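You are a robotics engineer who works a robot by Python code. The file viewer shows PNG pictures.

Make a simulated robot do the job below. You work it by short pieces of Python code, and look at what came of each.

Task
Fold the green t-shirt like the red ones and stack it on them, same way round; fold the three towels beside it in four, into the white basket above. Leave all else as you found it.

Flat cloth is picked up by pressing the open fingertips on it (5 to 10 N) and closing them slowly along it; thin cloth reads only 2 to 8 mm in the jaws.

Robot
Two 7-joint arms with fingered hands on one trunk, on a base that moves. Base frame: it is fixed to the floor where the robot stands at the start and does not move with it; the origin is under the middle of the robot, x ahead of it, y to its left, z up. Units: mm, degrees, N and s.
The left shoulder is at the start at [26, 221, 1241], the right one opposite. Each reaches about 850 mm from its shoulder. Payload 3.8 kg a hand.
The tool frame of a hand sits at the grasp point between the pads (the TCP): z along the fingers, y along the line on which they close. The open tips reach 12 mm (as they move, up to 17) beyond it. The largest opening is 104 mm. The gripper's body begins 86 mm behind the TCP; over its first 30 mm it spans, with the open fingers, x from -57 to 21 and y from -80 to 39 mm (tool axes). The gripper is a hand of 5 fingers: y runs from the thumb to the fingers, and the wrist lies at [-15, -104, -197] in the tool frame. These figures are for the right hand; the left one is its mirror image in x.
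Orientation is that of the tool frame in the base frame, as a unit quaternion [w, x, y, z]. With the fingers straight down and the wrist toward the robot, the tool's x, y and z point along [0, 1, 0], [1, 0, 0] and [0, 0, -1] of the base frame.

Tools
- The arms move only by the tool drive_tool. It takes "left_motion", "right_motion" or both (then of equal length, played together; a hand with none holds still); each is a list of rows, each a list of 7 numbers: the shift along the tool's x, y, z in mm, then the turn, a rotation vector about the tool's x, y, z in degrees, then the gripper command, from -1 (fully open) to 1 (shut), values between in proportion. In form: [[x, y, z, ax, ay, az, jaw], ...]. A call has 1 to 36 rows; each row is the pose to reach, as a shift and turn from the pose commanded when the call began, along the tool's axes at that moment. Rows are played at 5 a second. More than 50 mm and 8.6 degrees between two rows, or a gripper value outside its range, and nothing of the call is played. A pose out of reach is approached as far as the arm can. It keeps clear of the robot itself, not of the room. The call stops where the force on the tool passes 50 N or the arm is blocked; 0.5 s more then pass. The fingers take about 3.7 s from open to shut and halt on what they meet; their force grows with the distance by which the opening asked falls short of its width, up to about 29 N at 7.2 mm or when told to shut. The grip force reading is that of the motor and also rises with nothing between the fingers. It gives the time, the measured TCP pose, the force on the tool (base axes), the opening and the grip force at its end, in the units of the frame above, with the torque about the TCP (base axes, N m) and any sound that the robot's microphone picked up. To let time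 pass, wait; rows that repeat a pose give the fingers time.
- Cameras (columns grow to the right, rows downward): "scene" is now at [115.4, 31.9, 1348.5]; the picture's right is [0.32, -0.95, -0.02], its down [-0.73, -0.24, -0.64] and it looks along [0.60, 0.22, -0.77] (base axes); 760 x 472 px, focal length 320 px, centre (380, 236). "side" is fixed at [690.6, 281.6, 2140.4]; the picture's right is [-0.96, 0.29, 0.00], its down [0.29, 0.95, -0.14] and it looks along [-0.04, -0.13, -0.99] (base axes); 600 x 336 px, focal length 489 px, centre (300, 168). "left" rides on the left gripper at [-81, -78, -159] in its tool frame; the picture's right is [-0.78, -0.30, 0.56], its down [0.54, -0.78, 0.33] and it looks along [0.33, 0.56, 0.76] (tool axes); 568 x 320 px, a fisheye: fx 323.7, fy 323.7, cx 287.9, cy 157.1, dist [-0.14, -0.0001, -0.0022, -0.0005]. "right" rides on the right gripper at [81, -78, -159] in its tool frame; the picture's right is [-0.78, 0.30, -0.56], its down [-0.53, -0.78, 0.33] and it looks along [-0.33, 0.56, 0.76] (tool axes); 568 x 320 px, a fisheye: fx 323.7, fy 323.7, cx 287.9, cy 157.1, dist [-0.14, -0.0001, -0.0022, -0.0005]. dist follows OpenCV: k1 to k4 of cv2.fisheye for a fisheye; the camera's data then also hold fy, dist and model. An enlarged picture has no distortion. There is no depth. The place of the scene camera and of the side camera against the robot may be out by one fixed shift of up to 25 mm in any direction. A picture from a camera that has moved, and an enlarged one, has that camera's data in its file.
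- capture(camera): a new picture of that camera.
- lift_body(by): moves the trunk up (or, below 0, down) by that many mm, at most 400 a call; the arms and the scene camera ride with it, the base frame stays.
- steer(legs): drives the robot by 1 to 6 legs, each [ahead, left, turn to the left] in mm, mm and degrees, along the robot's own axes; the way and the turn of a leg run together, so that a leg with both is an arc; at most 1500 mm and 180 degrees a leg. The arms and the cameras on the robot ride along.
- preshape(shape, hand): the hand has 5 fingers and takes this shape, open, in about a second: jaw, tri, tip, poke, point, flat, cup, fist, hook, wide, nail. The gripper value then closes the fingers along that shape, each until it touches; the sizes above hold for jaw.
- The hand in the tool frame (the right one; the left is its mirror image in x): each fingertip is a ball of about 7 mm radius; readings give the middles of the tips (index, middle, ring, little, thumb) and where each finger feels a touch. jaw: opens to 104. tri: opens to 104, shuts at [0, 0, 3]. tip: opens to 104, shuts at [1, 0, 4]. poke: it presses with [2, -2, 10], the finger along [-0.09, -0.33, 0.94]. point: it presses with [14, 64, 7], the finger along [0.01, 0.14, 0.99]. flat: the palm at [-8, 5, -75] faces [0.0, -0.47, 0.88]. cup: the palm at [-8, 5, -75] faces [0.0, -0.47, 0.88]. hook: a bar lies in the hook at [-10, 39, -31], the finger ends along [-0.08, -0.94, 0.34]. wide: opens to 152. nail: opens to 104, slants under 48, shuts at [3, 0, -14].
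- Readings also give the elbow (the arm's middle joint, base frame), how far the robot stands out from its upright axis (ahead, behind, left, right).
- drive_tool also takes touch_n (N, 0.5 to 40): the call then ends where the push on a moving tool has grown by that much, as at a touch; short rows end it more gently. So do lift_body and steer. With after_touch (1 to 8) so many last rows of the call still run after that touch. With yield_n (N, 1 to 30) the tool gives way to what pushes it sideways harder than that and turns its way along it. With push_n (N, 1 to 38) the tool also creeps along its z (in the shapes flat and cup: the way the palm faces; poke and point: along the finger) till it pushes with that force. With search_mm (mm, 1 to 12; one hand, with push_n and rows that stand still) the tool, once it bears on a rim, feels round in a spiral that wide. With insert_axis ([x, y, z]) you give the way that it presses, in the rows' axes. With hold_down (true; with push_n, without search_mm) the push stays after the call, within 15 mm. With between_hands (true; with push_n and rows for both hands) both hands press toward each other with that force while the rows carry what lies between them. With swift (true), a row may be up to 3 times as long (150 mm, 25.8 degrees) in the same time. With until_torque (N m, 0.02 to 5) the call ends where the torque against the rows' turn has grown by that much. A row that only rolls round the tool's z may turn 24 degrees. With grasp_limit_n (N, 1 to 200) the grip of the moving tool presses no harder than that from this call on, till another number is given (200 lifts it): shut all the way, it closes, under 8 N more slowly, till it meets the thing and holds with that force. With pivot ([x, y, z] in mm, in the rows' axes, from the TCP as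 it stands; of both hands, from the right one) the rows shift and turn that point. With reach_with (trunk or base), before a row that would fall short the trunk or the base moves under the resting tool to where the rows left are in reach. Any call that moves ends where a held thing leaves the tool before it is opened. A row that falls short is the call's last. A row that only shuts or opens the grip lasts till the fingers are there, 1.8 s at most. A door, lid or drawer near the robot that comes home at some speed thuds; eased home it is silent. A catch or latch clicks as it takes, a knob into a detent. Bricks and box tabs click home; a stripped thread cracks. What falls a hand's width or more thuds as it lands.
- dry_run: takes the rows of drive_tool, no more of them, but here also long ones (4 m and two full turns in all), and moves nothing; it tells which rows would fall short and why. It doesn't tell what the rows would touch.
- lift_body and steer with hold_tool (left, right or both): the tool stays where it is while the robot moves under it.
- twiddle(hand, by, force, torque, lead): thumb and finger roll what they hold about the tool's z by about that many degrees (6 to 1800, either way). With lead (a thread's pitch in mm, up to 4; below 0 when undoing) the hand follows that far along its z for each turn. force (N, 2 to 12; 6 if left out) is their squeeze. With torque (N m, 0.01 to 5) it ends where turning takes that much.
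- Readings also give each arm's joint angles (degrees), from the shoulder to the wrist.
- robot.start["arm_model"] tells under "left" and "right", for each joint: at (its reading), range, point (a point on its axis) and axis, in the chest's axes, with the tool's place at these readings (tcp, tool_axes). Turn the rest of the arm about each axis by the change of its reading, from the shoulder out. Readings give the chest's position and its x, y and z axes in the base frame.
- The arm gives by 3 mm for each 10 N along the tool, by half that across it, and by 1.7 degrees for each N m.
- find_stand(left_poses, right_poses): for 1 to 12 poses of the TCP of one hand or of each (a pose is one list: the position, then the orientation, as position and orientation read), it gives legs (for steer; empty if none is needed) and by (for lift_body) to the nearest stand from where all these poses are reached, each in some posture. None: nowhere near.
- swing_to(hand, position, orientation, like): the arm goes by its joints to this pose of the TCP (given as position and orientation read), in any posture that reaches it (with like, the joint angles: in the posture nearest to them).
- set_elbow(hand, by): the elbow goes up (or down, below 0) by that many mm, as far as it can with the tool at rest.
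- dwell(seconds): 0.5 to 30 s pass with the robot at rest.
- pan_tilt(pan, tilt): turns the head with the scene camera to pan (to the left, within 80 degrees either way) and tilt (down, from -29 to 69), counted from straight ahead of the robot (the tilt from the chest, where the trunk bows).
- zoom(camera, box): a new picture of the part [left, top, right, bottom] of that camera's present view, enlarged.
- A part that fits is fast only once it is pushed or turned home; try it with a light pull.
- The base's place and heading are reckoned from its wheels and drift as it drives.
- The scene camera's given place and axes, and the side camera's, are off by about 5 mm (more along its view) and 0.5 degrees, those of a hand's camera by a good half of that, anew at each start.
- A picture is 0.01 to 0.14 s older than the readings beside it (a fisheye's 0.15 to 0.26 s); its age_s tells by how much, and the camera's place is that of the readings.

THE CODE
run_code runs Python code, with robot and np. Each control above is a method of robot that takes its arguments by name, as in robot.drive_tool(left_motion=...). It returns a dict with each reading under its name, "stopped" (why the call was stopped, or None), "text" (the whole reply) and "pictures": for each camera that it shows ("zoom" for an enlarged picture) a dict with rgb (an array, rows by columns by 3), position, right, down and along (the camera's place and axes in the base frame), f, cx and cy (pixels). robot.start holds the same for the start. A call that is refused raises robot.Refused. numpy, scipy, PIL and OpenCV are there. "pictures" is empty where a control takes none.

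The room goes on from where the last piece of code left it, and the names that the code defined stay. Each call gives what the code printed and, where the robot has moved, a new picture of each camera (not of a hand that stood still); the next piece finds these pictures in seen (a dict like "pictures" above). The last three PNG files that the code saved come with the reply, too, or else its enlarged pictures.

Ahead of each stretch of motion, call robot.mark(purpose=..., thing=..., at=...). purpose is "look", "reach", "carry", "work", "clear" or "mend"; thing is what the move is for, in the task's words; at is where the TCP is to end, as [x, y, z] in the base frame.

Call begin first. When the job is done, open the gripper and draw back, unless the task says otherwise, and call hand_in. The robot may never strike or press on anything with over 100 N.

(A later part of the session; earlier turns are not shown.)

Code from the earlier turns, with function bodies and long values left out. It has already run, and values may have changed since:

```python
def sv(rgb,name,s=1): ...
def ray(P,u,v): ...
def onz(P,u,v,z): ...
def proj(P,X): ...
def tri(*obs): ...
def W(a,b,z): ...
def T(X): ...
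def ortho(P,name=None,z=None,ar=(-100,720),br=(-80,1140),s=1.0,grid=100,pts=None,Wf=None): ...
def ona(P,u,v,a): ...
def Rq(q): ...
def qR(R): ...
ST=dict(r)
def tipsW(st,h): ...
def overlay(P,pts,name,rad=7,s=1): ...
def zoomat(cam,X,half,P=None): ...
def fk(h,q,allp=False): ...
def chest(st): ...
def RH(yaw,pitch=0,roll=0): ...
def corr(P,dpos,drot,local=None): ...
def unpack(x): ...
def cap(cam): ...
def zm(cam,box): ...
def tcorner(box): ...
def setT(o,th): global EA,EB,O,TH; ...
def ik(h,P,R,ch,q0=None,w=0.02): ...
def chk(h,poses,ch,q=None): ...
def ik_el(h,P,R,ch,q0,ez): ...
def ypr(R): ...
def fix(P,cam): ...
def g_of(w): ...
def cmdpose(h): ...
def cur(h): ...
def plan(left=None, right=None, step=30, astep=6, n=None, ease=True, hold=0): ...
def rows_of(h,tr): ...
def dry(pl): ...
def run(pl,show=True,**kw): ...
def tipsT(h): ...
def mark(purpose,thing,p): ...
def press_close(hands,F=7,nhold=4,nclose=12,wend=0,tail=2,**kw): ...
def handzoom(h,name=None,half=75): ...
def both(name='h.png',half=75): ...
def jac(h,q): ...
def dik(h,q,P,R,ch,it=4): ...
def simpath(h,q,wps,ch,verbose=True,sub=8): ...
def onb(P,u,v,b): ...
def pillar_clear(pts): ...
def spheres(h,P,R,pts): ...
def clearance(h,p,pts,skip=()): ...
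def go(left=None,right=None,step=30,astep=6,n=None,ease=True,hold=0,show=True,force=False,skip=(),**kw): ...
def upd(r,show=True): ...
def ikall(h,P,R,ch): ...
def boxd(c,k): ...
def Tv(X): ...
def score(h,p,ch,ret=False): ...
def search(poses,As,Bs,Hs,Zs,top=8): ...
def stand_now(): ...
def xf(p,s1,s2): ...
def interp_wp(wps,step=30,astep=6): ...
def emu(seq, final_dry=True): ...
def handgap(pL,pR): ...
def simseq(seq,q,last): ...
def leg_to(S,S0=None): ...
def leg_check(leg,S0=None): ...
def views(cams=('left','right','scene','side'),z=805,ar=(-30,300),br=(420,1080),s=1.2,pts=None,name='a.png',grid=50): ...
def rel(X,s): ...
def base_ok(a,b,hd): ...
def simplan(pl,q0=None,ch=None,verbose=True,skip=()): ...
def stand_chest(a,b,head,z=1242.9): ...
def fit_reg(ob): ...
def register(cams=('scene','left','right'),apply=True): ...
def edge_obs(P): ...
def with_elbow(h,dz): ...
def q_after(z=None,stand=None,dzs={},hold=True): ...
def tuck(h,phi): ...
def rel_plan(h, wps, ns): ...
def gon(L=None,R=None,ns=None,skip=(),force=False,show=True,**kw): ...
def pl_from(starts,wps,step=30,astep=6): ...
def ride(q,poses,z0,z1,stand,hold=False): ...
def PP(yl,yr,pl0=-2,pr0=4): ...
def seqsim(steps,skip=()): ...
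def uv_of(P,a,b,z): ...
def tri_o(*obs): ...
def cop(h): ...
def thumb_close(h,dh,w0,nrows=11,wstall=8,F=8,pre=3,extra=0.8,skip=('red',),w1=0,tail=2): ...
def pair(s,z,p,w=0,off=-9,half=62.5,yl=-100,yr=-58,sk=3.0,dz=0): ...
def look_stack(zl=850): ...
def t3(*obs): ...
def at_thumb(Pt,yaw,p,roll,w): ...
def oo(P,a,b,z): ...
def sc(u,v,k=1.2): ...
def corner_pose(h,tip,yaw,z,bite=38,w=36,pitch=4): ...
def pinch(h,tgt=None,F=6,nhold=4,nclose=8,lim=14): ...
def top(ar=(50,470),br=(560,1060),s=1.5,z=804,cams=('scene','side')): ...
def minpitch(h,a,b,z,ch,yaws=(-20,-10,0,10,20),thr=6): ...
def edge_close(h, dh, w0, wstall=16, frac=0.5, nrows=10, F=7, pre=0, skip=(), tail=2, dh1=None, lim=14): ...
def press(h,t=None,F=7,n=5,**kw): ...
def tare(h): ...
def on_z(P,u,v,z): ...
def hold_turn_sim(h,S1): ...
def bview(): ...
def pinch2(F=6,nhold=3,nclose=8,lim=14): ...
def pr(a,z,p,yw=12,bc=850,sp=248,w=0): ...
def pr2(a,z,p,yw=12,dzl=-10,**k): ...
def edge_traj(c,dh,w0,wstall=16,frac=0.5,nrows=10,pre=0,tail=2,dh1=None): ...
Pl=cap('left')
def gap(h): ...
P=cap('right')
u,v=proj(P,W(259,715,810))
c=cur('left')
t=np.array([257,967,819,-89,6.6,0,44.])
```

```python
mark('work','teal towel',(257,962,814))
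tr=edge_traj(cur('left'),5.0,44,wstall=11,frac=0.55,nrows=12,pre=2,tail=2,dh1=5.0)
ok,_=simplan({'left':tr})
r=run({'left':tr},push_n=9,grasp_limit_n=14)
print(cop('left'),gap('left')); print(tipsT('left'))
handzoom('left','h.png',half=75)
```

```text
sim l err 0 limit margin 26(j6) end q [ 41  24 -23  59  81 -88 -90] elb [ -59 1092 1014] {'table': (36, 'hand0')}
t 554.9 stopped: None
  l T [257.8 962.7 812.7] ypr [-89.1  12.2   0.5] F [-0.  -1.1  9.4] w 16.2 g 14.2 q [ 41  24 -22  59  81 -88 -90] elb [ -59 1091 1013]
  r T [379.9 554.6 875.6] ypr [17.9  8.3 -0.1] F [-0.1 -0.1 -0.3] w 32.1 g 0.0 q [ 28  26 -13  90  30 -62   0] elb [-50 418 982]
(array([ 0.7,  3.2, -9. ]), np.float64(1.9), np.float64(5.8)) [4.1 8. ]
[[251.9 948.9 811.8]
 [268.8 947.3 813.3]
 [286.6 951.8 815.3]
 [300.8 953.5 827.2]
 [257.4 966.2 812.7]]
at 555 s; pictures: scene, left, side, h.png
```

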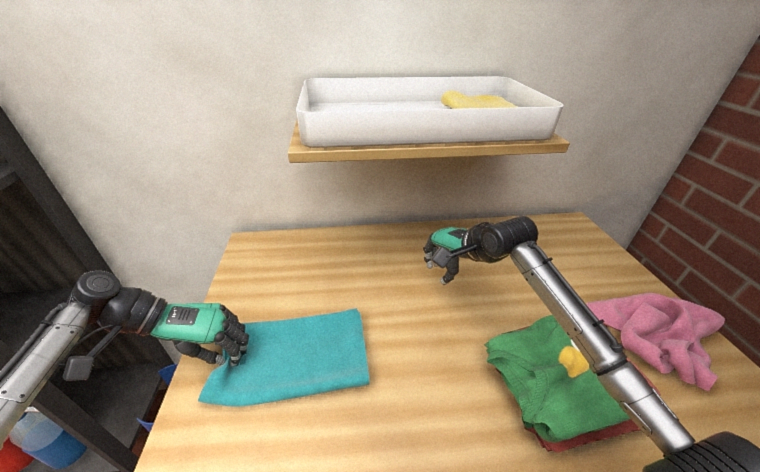

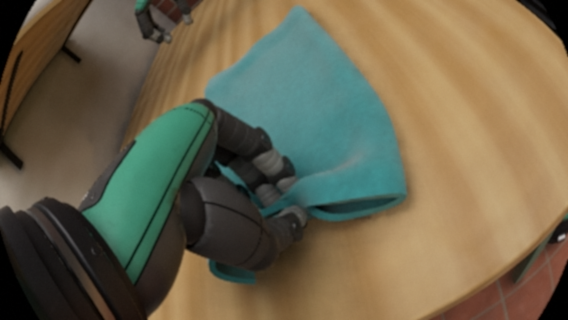

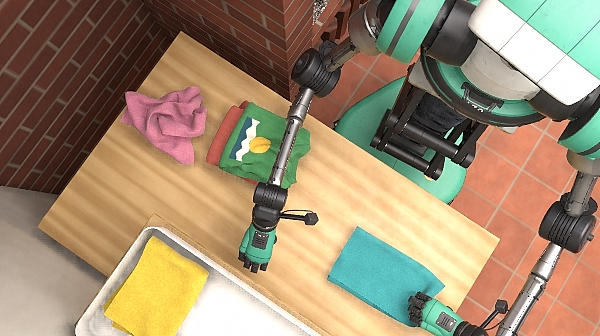

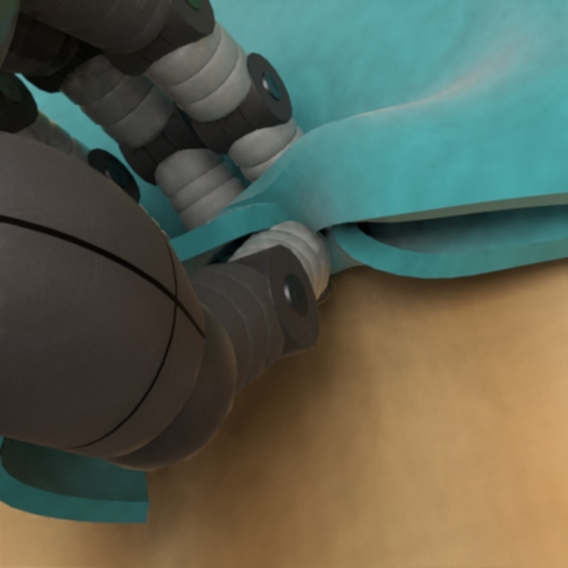

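```python
mark('work','teal towel',(262,745,832))
r=go([(258,960,835,-89,12,0,0),(258,945,862,-89,10,0,0)],None,step=16)
print(gap('left'),ST['left_fingertips'])
handzoom('left','h.png',half=85)
top(ar=(140,400),br=(660,1060),s=1.8,z=808,cams=('scene','side'))
```

```text
sim l err 0 limit margin 24(j6) end q [ 42  25 -23  69  80 -91 -80] elb [ -58 1096 1018] {'table': (43, 'hand0')}
dry: 6 rows; every row is in reach
t 556.6 stopped: None
  l T [257.7 946.5 859.8] ypr [-88.8   9.4  -0.5] F [-0.2  0.1 -0.2] w 10.8 g 14.3 q [ 42  25 -23  69  80 -91 -79] elb [ -57 1097 1017]
  r T [380.7 555.1 874.9] ypr [17.9  8.1 -0.1] F [-0.1 -0.2 -0.3] w 32.1 g 0.0 q [ 28  26 -13  90  30 -62   0] elb [-50 418 982]
[ 4.9 10. ] [[-6.3, 12.4, 4.3], [11.0, 14.3, 3.5], [27.9, 8.3, 0.2], [42.7, 10.7, -12.1], [-2.1, -5.4, -0.4]]
at 557 s; pictures: scene, left, side, h.png, a.png
```

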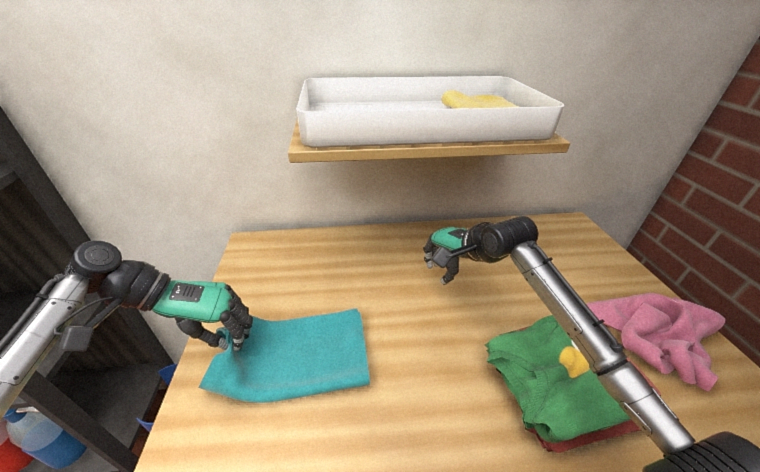

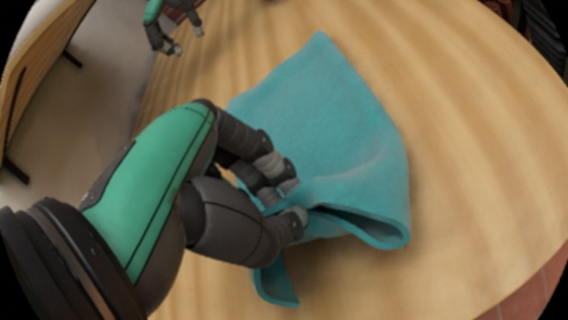

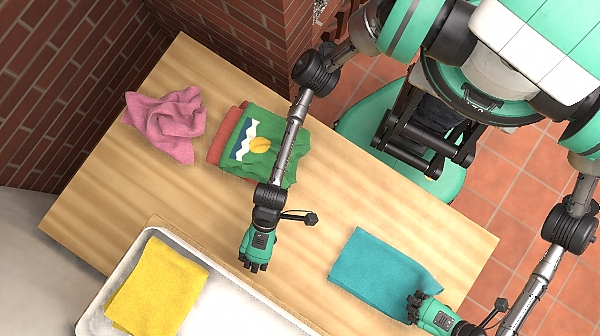

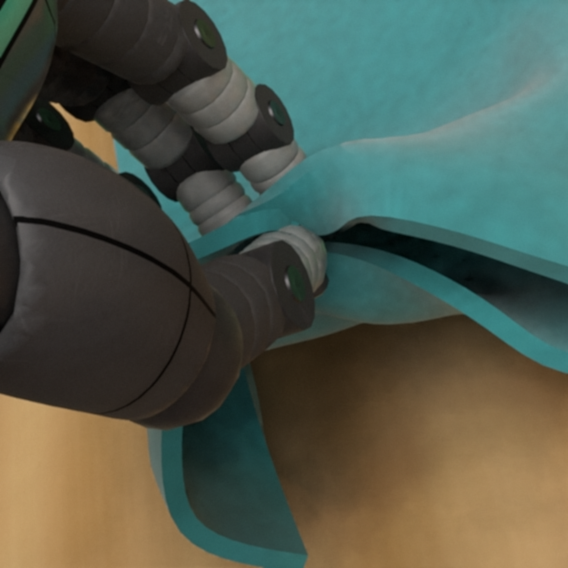

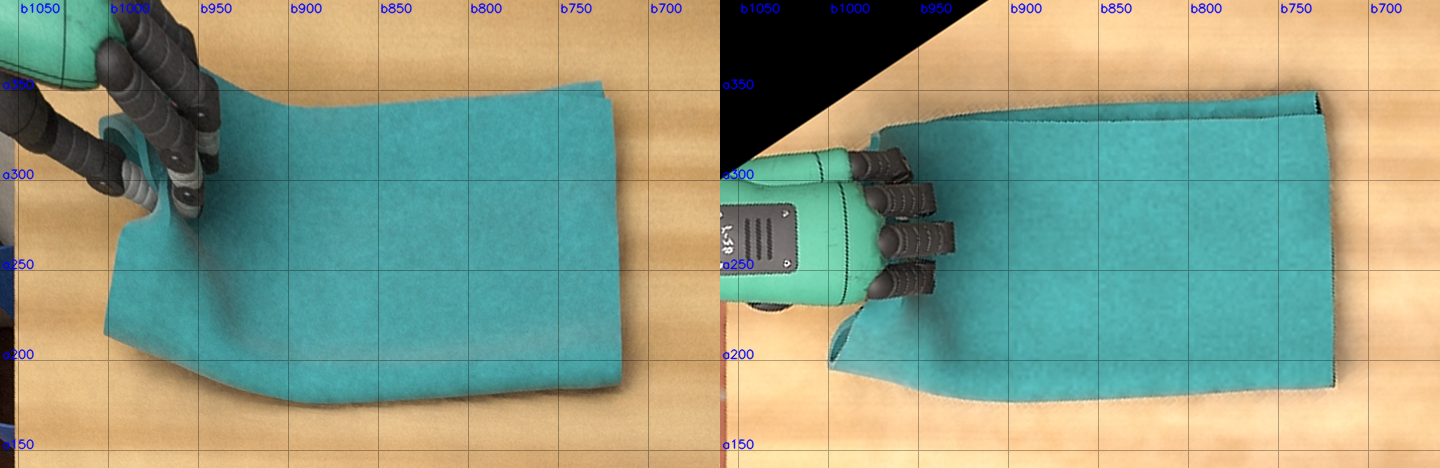

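```python
r=go([(260,912,890,-89,4,0,0),(262,862,902,-89,-4,0,0),(264,810,892,-88,-13,0,0),(266,768,863,-88,-22,0,0),(266,749,836,-88,-28,0,0)],None,step=24)
print(gap('left'))
handzoom('left','h.png',half=90)
top(ar=(140,400),br=(660,920),s=2.4,z=812,cams=('scene','side'))
P=cap('right'); u,v=proj(P,W(265,740,825)); print(u,v); sv(zm('right',[max(0,u-80),min(v-80,160),max(0,u-80)+160,min(v+80,320)])['rgb'],'g.png')
```

```text
sim l err 0 limit margin 18(j2) end q [ 58  -4 -55  54  47 -88 -48] elb [  16  945 1059] {'shelf': (69, 'hand5'), 'table': (36, 'hand0')}
dry: 12 rows; every row is in reach
t 559.5 stopped: None
  l T [265.9 748.5 836.5] ypr [-87.9 -27.8   0.1] F [-0.6 -0.  -0.4] w 7.6 g 14.0 q [ 60  -3 -58  55  50 -86 -47] elb [  19  951 1065]
  r T [380.7 555.1 874.7] ypr [17.9  8.1 -0.1] F [ 0.2 -0.1 -0.4] w 32.1 g 0.1 q [ 28  26 -13  90  30 -62   0] elb [-50 418 983]
[2.9 7.9]
4.134992928110023 133.22975732403765
at 560 s; pictures: scene, left, side, h.png, a.png, g.png
```

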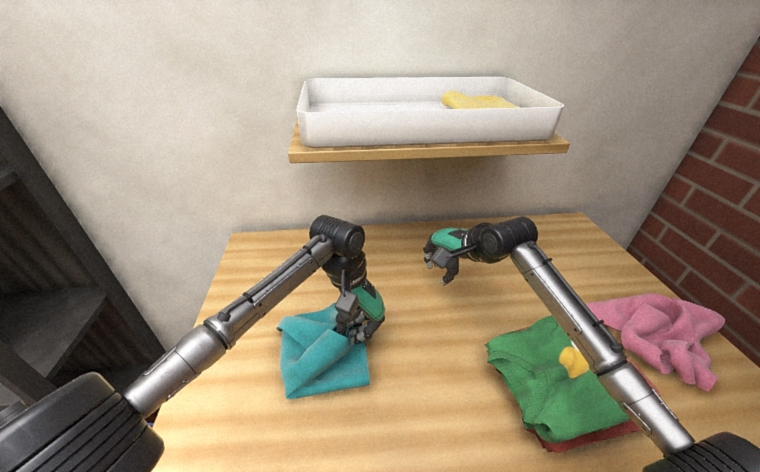

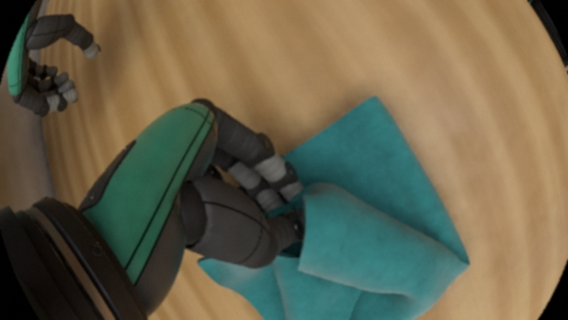

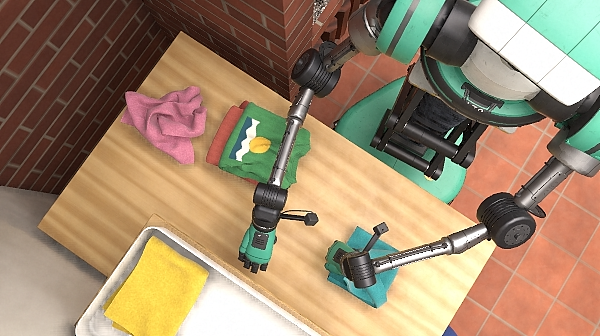

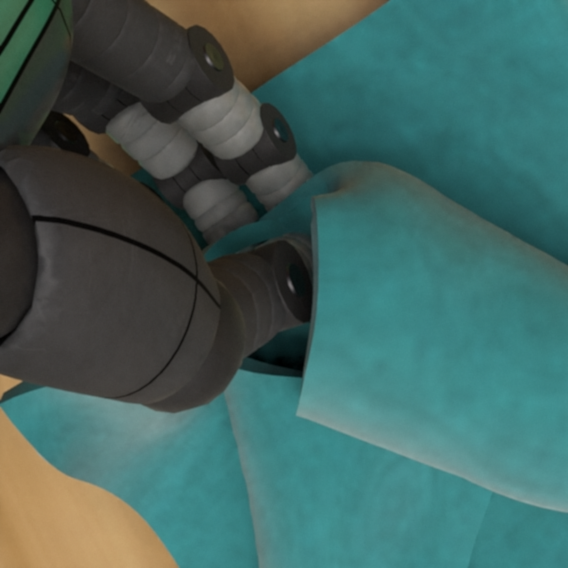

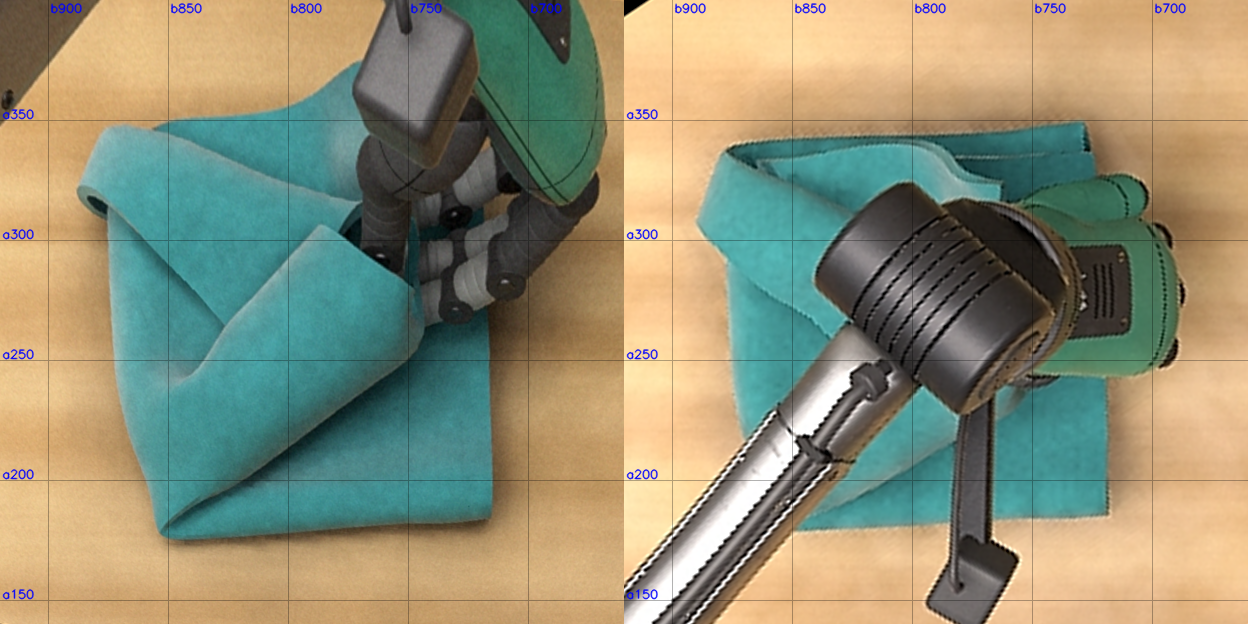

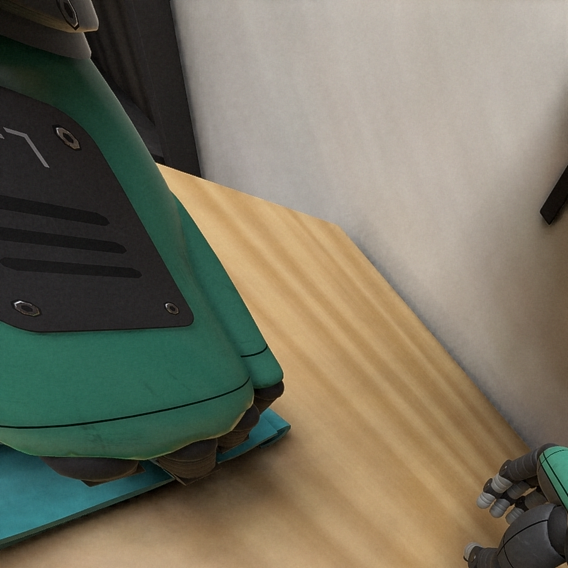

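```python
LA=(200,738,832,-88,-7,0,40); RA=(320,742,834,90,7,0,44)
Lrel=[(266,790,858,-88,-20,0,0),(266,822,852,-88,-14,0,0)]
seqsim([('move',Lrel,None),('move',[(266,822,854,-88,-14,0,24),(262,815,900,-88,-10,0,34),(215,755,885,-88,-7,0,40),LA],[(380,555,875,18,8,0,32),(370,590,880,35,8,0,36),(335,690,875,72,7,0,44),RA]),
  ('move',[(205,770,950,-88,0,0,0),(210,770,1100,-85,10,0,0)],[(325,772,950,88,5,0,0),(335,772,1100,85,10,0,0)]),
  ('move',[(210,820,1020,-85,10,0,0),(205,872,940,-85,8,0,0),(205,800,900,-86,-12,0,0),(205,740,830,-86,-26,0,0)],[(335,820,1020,85,0,0,0),(330,872,940,85,-4,0,0),(330,800,900,86,12,0,0),(330,740,830,86,26,0,0)])])
```

```text
-- move 
sim l err 0 limit margin 19(j2) end q [ 53  13 -48  70  61 -86 -55] elb [  -8 1034 1040] {'table': (37, 'hand0')}
sim r err 0 limit margin 48(j2) end q [ 28  26 -13  90  31 -62  -1] elb [-51 419 984] {'pillar': (25, 'upper')}
-- move 
sim l err 0 limit margin 25(j6) end q [ 43  12 -50  83  58 -80 -46] elb [ -42 1024 1001] {'table': (49, 'hand0')}
sim r err 0 limit margin 35(j2) end q [ 48  13 -31  58  70 -77 -71] elb [  27  499 1024] {'pillar': (21, 'upper'), 'shelf': (49, 'hand5'), 'table': (59, 'hand0')}
sim arms gap 35 ('hand1', 'hand1', 13)
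-- move 
sim l err 0 limit margin 19(j6) end q [ 58  15 -30  97  79 -96 -32] elb [   4 1050 1065] {'table': (49, 'hand0')}
sim r err 0 limit margin 22(j6) end q [ 68  11 -26  69  72 -93 -43] elb [  80  511 1112] {'shelf': (12, 'hand5'), 'basket': (15, 'hand5'), 'table': (59, 'hand0'), 'bskL': (34, 'hand0')}
sim arms gap 35 ('hand1', 'hand1', 1)
-- move 
sim l err 0 limit margin 19(j6) end q [ 51   3 -58  74  47 -90 -37] elb [ -11  982 1025] {'table': (32, 'hand0')}
sim r err 0 limit margin 19(j2) end q [ 44  12 -21  51  85 -73 -85] elb [  13  496 1010] {'shelf': (11, 'hand5'), 'basket': (11, 'hand5'), 'table': (48, 'hand3'), 'red2': (67, 'fore'), 'bskL': (22, 'hand5')}
sim arms gap 35 ('hand1', 'hand1', 13)
   NOT OK
at 560 s; pictures: none, as the robot has not moved
```

```python
mark('mend','teal towel',(266,822,852))
r=gon([(266,790,858,-88,-20,0,0),(266,820,852,-88,-14,0,0),(266,820,854,-88,-14,0,24),(264,816,905,-88,-10,0,34)],None,[3,2,4,3],show=False)
mark('reach','teal towel',RA)
r=go([(240,790,900,-88,-8,0,38),(212,752,880,-88,-7,0,40),(203,736,840,-88,-7,0,40)],[(375,615,880,30,8,0,36),(338,700,878,68,7,0,44),(320,740,842,90,7,0,44)],astep=7)
i1=ortho(handzoom('left',half=90),None,z=808,ar=(150,290),br=(670,810),s=4,grid=20); i2=ortho(handzoom('right',half=90),None,z=806,ar=(250,390),br=(680,820),s=4,grid=20)
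sv(np.hstack([i1,i2]),'a.png'); both(half=85)
print(tipsT('left'),tipsT('right'))
```

```text
sim l err 0 limit margin 24(j2) end q [ 54  15 -44  76  65 -90 -52] elb [  -4 1043 1047] {'table': (47, 'hand0')}
dry: 12 rows; every row is in reach
sim l err 0 limit margin 25(j6) end q [ 43  12 -49  84  58 -81 -45] elb [ -38 1022 1002] {'table': (57, 'hand0')}
sim r err 0 limit margin 36(j2) end q [ 48  13 -31  60  70 -77 -69] elb [  28  495 1024] {'pillar': (28, 'upper'), 'shelf': (49, 'hand5'), 'basket': (69, 'hand5'), 'table': (67, 'hand0'), 'red': (67, 'upper'), 'red2': (65, 'upper')}
sim arms gap 32 ('hand1', 'hand1', 12)
dry: 13 rows; every row is in reach
t 567.0 stopped: None
  l T [202.9 735.9 840.1] ypr [-87.8  -6.8   0.4] F [-0.3 -0.   0.2] w 38.9 g 0.0 q [ 43  12 -49  85  58 -81 -45] elb [ -39 1023 1001]
  r T [319.  739.7 842.1] ypr [90.1  7.   0. ] F [ 0.1 -0.1 -0.1] w 43.5 g 0.0 q [ 47  13 -30  60  70 -78 -69] elb [  27  494 1023]
[[198.7 709.1 832.9]
 [214.7 709.6 833.3]
 [231.9 710.3 837.1]
 [245.6 707.  849.7]
 [201.7 764.6 839.6]] [[312.7 768.5 841.9]
 [329.5 767.7 841.7]
 [346.8 769.1 844.2]
 [362.1 770.4 858.5]
 [318.7 710.7 834.9]]
at 567 s; pictures: scene, right, left, side, a.png, h.png
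```

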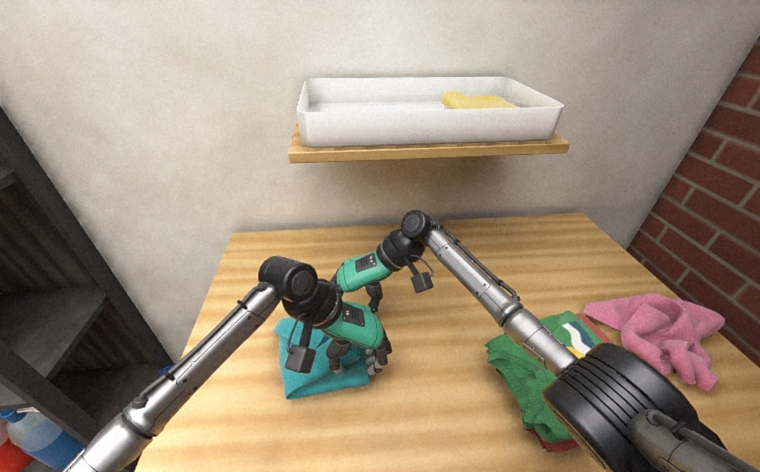

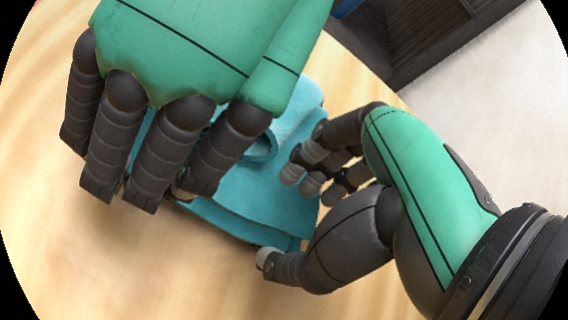

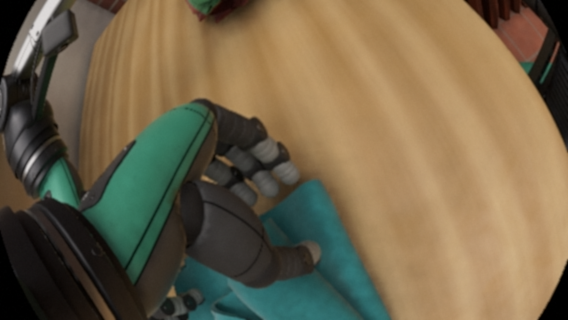

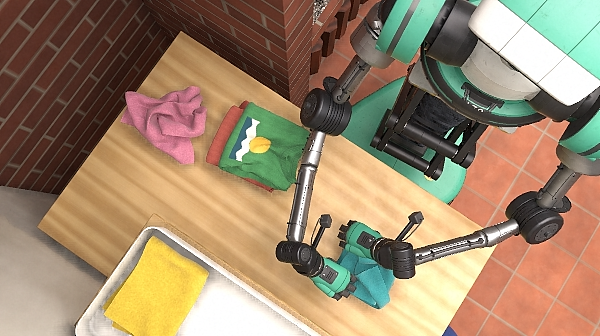

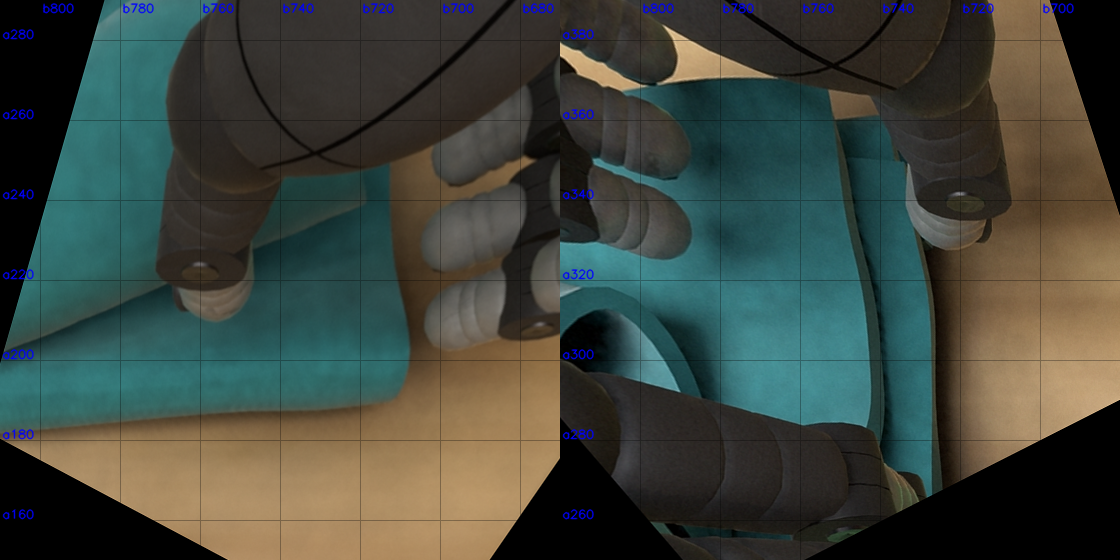

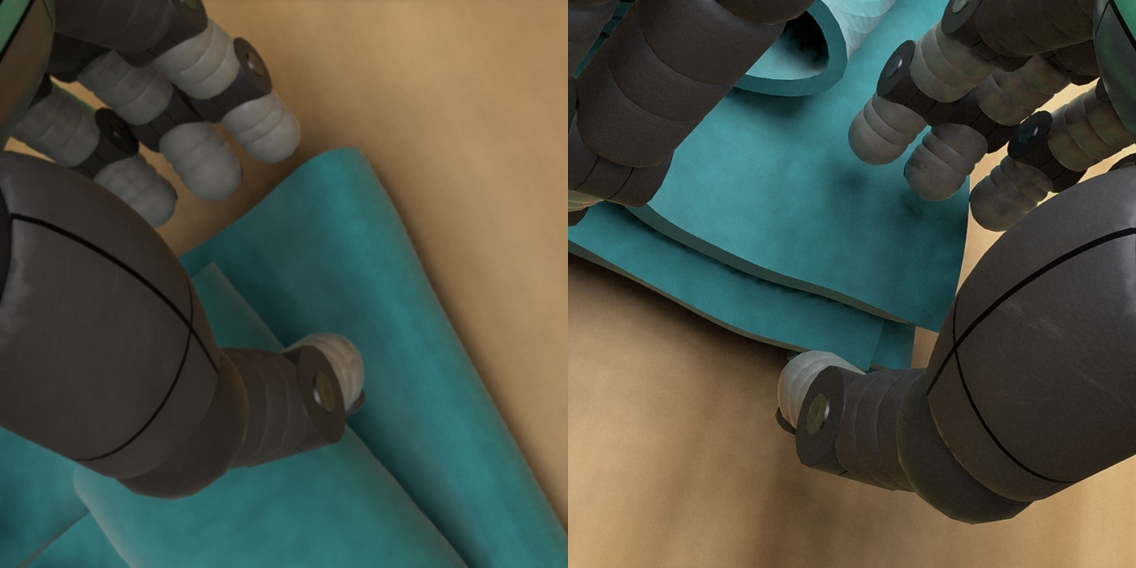

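```python
P=cap('scene'); u,v=proj(P,W(265,800,815)); sv(zm('scene',[u-65,v-55,u+65,v+55])['rgb'],'a.png')
P=cap('side'); u,v=proj(P,W(265,800,815)); sv(zm('side',[u-50,v-45,u+50,v+45])['rgb'],'b.png')
sv(np.hstack([zm('right',[150,50,350,250])['rgb'],zm('left',[170,160,410,320])['rgb']]),'h.png')
```

```text
at 567 s; pictures: a.png, b.png, h.png
```

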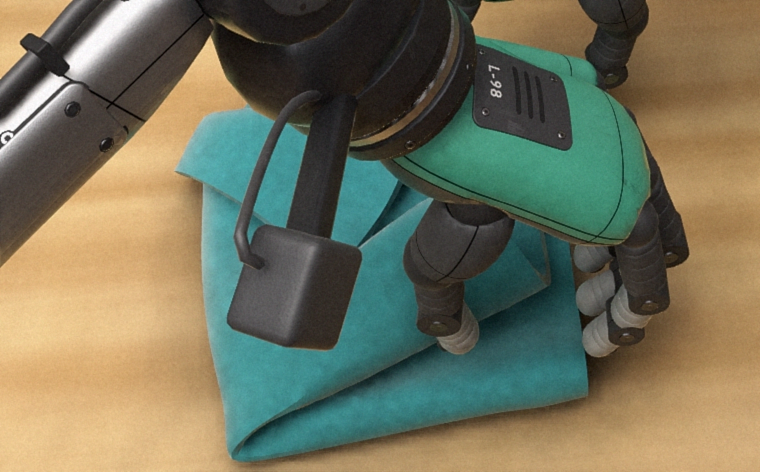

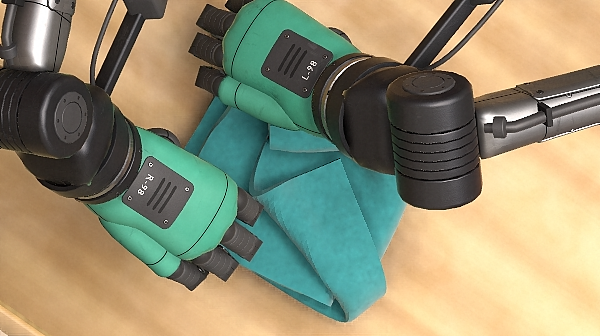

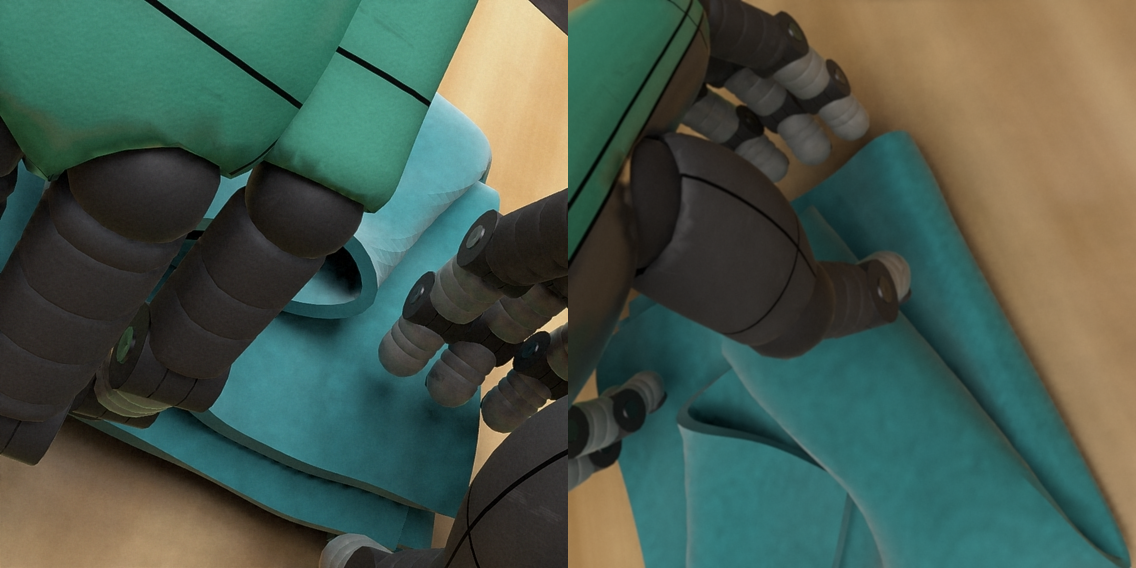

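```python
Pr=handzoom('right',half=90)
sv(np.hstack([ortho(Pr,None,z=z_,ar=(280,400),br=(700,820),s=4.5,grid=20) for z_ in (808,818)]),'a.png')
seqsim([('move',[(150,750,870,-88,-7,0,40)],[(336,756,826,90,5,0,30)]),
 ('move',None,[(336,770,860,88,4,0,0),(332,830,895,80,0,0,0),(328,890,875,72,-6,0,0),(326,915,845,70,-10,0,0)])])
```

```text
-- move 
sim l err 0 limit margin 29(j6) end q [ 39  18 -48 101  58 -86 -37] elb [ -64 1054  992] {'table': (58, 'hand0')}
sim r err 0 limit margin 31(j2) end q [ 53   8 -32  48  68 -75 -73] elb [  42  524 1041] {'shelf': (56, 'hand5'), 'table': (50, 'hand0')}
sim arms gap 32 ('hand1', 'hand1', 0)
-- move 
sim r err 0 limit margin 4(j2) end q [ 70 -19 -43  19  48 -61 -39] elb [  49  665 1123] {'shelf': (18, 'hand5'), 'basket': (33, 'hand5'), 'table': (50, 'hand0'), 'bskL': (52, 'hand5')}
sim l err 0 limit margin 29(j6) end q [ 39  18 -48 101  58 -86 -37] elb [ -64 1054  992] {}
sim arms gap -23 ('hand5', 'hand4', 5)
   NOT OK
at 567 s; pictures: a.png
```

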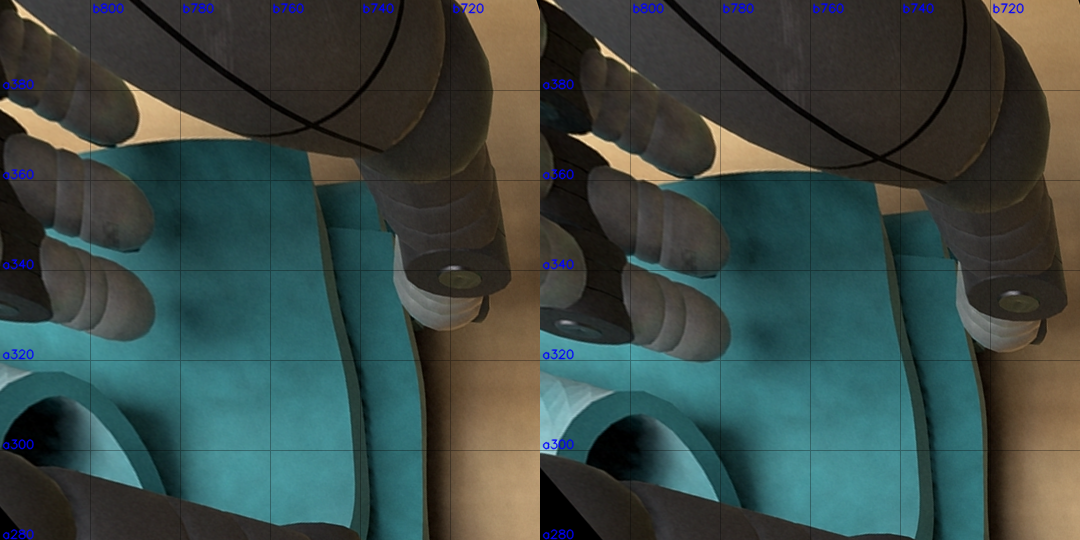

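```python
mark('mend','teal towel',(328,752,822))
r=go([(205,737,860,-88,-7,0,38),(235,745,875,-88,-6,0,34),(300,752,868,-88,-5,0,32),(328,752,842,-88,-4,0,32)],[(322,720,865,88,7,0,44),(330,640,880,75,10,0,44),(340,590,885,60,12,0,44),(342,580,885,56,12,0,44)],astep=7)
print(tipsT('left'))
Pl=handzoom('left',half=90); sv(Pl['rgb'],'h.png')
P=cap('right'); u,v=proj(P,W(328,745,820)); print(u,v); sv(zm('right',[max(0,u-60),max(0,v-60),max(0,u-60)+120,max(0,v-60)+120])['rgb'],'g.png')
```

```text
sim l err 0 limit margin 18(j2) end q [ 63  -4 -44  35  65 -75 -71] elb [  31  949 1086] {'shelf': (35, 'hand5'), 'basket': (59, 'hand5'), 'table': (61, 'hand0'), 'bskL': (58, 'hand5')}
sim r err 0 limit margin 35(j6) end q [ 30  31 -13  85  68 -68 -45] elb [ -45  393 1000] {'pillar': (0, 'upper'), 'shelf': (38, 'hand5'), 'basket': (60, 'hand5')}
sim arms gap 33 ('hand1', 'hand1', 0)
Traceback (most recent call last):
  File "code275", line 2, in <module>
    r=go([(205,737,860,-88,-7,0,38),(235,745,875,-88,-6,0,34),(300,752,868,-88,-5,0,32),(328,752,842,-88,-4,0,32)],[(322,720,865,88,7,0,44),(330,640,880,75,10,0,44),(340,590,885,60,12,0,44),(342,580,885,56,12,0,44)],astep=7)
  File "code32", line 41, in go
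    if not ok and not force: raise RuntimeError('too near the room')
                             ^^^^^^^^^^^^^^^^^^^^^^^^^^^^^^^^^^^^^^^
RuntimeError: too near the room
at 567 s; pictures: none, as the robot has not moved
```

```python
Lw=[(205,737,860,-88,-7,0,38),(235,745,875,-88,-6,0,34),(300,752,868,-88,-5,0,32),(328,752,842,-88,-4,0,32)]
for pre,Rw in (([],[(322,720,865,88,7,0,44),(335,660,870,78,10,0,44),(345,630,865,72,14,0,44),(346,625,862,70,15,0,44)]),
           ([],[(322,720,865,88,7,0,44),(345,655,872,70,10,0,44),(368,615,870,52,12,0,44),(372,605,868,48,12,0,44)]),
           ([('elbow','right',-22)],[(322,720,865,88,7,0,44),(335,650,870,78,10,0,44),(342,610,868,70,14,0,44),(344,602,866,68,15,0,44)])):
    seqsim(pre+[('move',Lw,Rw)])
```

```text
-- move 
sim l err 0 limit margin 17(j2) end q [ 65  -5 -43  33  66 -75 -72] elb [  30  946 1090] {'shelf': (37, 'hand5'), 'basket': (58, 'hand5'), 'table': (58, 'hand0'), 'bskL': (57, 'hand5')}
sim r err 0 limit margin 35(j6) end q [ 37  25 -16  71  75 -71 -63] elb [ -17  427 1004] {'pillar': (40, 'upper'), 'shelf': (40, 'hand5'), 'basket': (62, 'hand5'), 'table': (67, 'hand0')}
sim arms gap 15 ('hand0', 'hand0', 6)
-- move 
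sim l err 0 limit margin 17(j2) end q [ 65  -5 -43  33  66 -75 -72] elb [  30  946 1090] {'shelf': (37, 'hand5'), 'basket': (58, 'hand5'), 'table': (58, 'hand0'), 'bskL': (58, 'hand5')}
sim r err 0 limit margin 35(j6) end q [ 33  27 -16  80  60 -61 -37] elb [-32 419 997] {'pillar': (27, 'upper'), 'shelf': (40, 'hand5'), 'basket': (62, 'hand5'), 'table': (67, 'hand0')}
sim arms gap 32 ('hand1', 'hand1', 0)
-- elbow right
   right 0 [ 43.  -2.  -3.  60.  43. -90. -78.] [   9.5  560.6 1006.1]
-- move 
sim l err 0 limit margin 17(j2) end q [ 65  -5 -43  33  66 -75 -72] elb [  30  946 1090] {'shelf': (37, 'hand5'), 'basket': (58, 'hand5'), 'table': (58, 'hand0'), 'bskL': (57, 'hand5')}
sim r err 0 limit margin 20(j2) end q [ 35   6  13  73  49 -89 -71] elb [-20 507 980] {'shelf': (39, 'hand5'), 'basket': (62, 'hand5'), 'table': (67, 'hand0'), 'red2': (52, 'upper')}
sim arms gap 32 ('hand0', 'hand0', 5)
at 567 s; pictures: none, as the robot has not moved
```

```python
r=upd(robot.set_elbow(hand='right',by=-15),False); print(T(ST['right_elbow']))
r=go(Lw,[(322,720,865,88,7,0,44),(335,650,870,78,10,0,44),(342,610,868,70,14,0,44),(344,602,866,68,15,0,44)],astep=7)
print(tipsT('left'))
Pl=handzoom('left',half=90); sv(Pl['rgb'],'h.png')
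P=cap('right'); u,v=proj(P,W(328,745,820)); print(u,v); sv(zm('right',[max(0,u-60),max(0,v-60),max(0,u-60)+120,max(0,v-60)+120])['rgb'],'g.png')
top(ar=(140,400),br=(660,920),s=2.4,z=812,cams=('scene','side'))
```

```text
[  18.4  523.7 1010. ]
sim l err 0 limit margin 18(j2) end q [ 63  -4 -44  35  65 -75 -71] elb [  31  950 1085] {'shelf': (35, 'hand5'), 'basket': (58, 'hand5'), 'table': (61, 'hand0'), 'bskL': (58, 'hand5')}
sim r err 0 limit margin 28(j6) end q [ 33  17  -1  74  63 -80 -65] elb [-25 457 984] {'pillar': (66, 'upper'), 'shelf': (39, 'hand5'), 'basket': (61, 'hand5'), 'red': (68, 'upper'), 'red2': (59, 'upper')}
sim arms gap 32 ('hand0', 'hand0', 5)
dry: 9 rows; every row is in reach
t 570.1 stopped: None
  l T [328.4 751.4 841.7] ypr [-88.4  -4.1  -0.3] F [-0.6  0.   0. ] w 34.0 g 0.2 q [ 65  -3 -48  34  70 -74 -71] elb [  34  951 1090]
  r T [344.4 601.8 866. ] ypr [68.1 14.9 -0.2] F [-0.2 -0.2  0.1] w 43.5 g 0.0 q [ 33  22  -6  74  68 -77 -64] elb [-26 438 989]
[[322.2 728.5 835.8]
 [339.9 729.8 835.5]
 [356.7 728.8 840.1]
 [371.1 726.  851.1]
 [327.5 775.6 840.7]]
217.41443800505908 89.75920687685888
at 570 s; pictures: scene, right, left, side, h.png, g.png, a.png
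```

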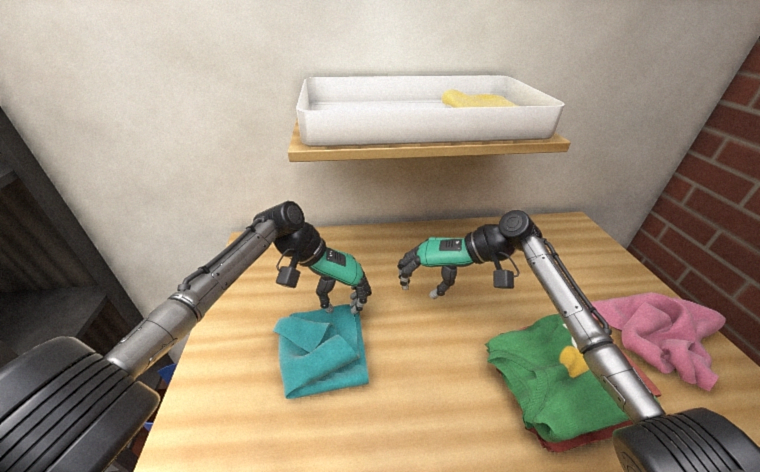

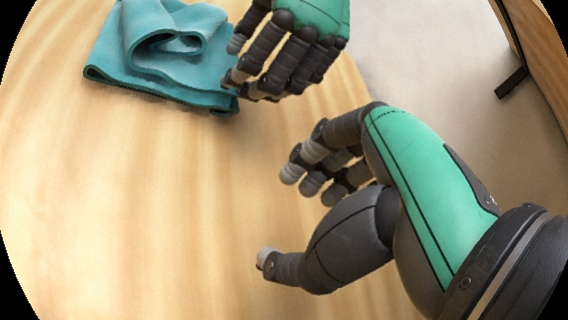

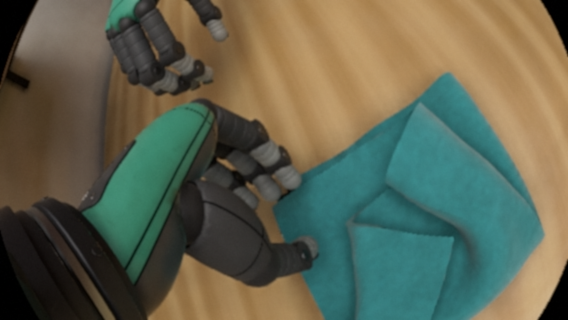

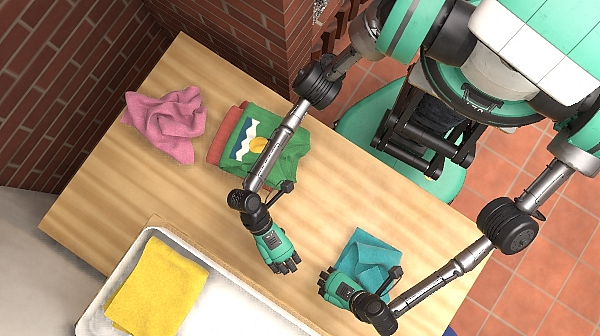

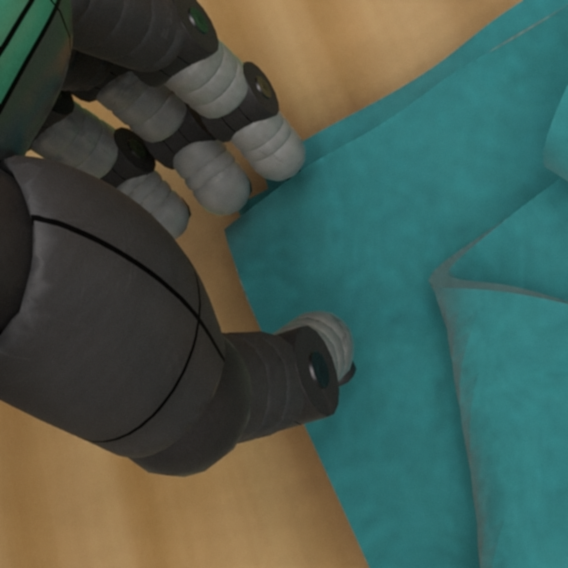

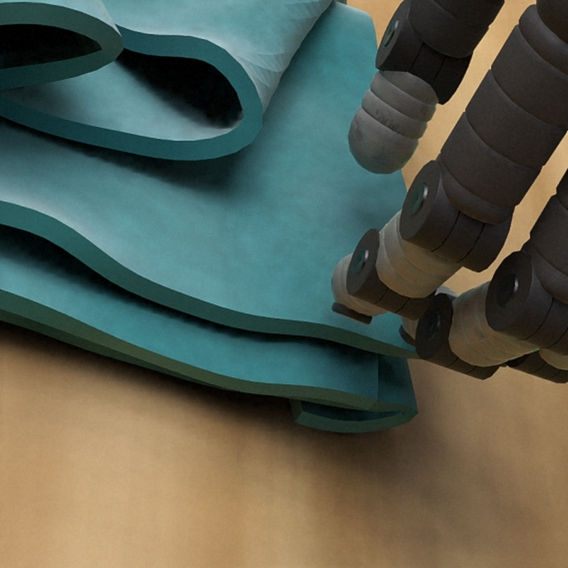

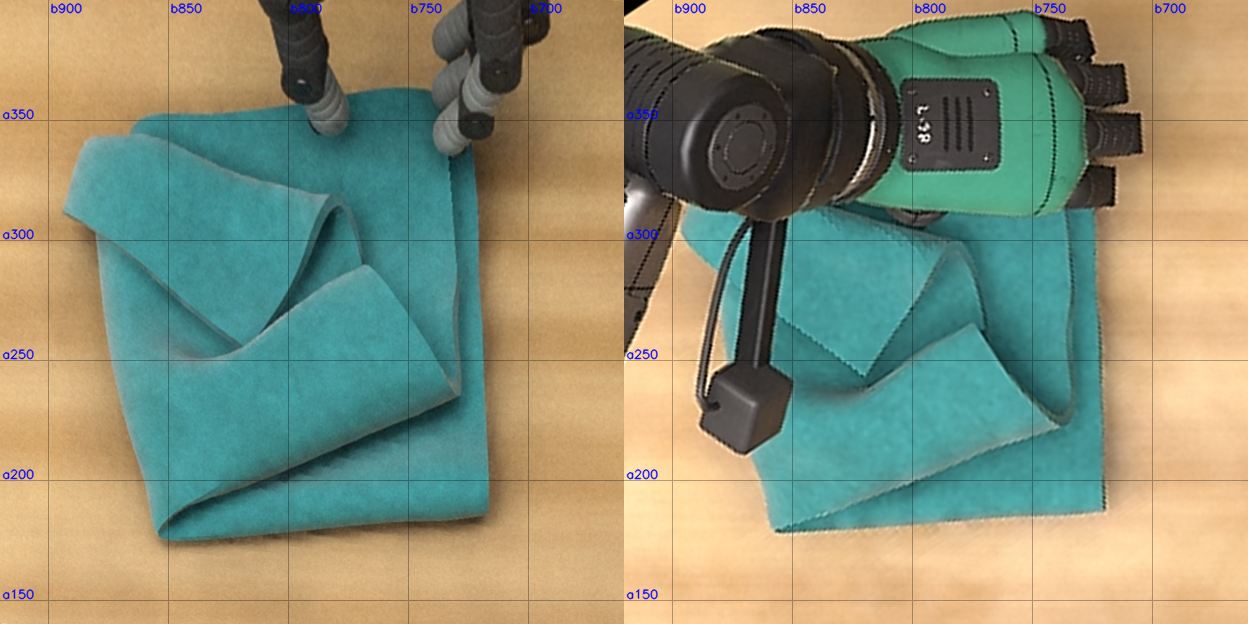

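```python
sv(ortho(handzoom('left',half=90),None,z=815,ar=(270,390),br=(690,810),s=4.5,grid=20),'a.png')
c=cur('left'); t=np.array([326,743,824,-88,-1,0,34.])
r=run({'left':np.array([c+(t-c)*f for f in (0.5,0.85,1)])},False)
tr=edge_traj(cur('left'),-0.5,34,wstall=8,frac=0.15,nrows=8,pre=4,tail=1)
r=run({'left':tr},False,push_n=3,grasp_limit_n=14); print(tipsT('left'),gap('left'))
c=cur('left')
r=go([(c[0],c[1]+6,850,-88,0,0,0),(c[0]-2,c[1]+30,880,-88,4,0,0)],None,step=18)
P=cap('right'); sv(zm('right',[70,0,290,150])['rgb'],'g.png')
```

```text
[[320.3 739.9 816.8]
 [336.5 742.2 818.5]
 [354.  746.8 821.6]
 [368.2 745.  833.2]
 [323.5 756.9 820.9]] [3.8 5.7]
sim l err 0 limit margin 21(j2) end q [ 62   8 -48  49  80 -76 -69] elb [  24 1008 1076] {'shelf': (42, 'hand5'), 'basket': (69, 'hand5'), 'table': (49, 'hand0'), 'bskL': (67, 'hand5')}
sim arms gap 46 ('hand0', 'hand0', 1)
dry: 6 rows; every row is in reach
t 576.6 stopped: None
  l T [323.5 782.8 879.9] ypr [-88.    4.1  -0.2] F [-0.4  0.1 -0.2] w 6.2 g 14.3 q [ 62   8 -47  50  80 -77 -69] elb [  23 1008 1074]
  r T [344.6 601.9 867.1] ypr [68.2 14.8 -0.3] F [ 0.4 -0.  -0.1] w 43.5 g 0.1 q [ 33  22  -6  74  68 -77 -64] elb [-25 437 990]
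at 577 s; pictures: scene, left, side, a.png, g.png
```

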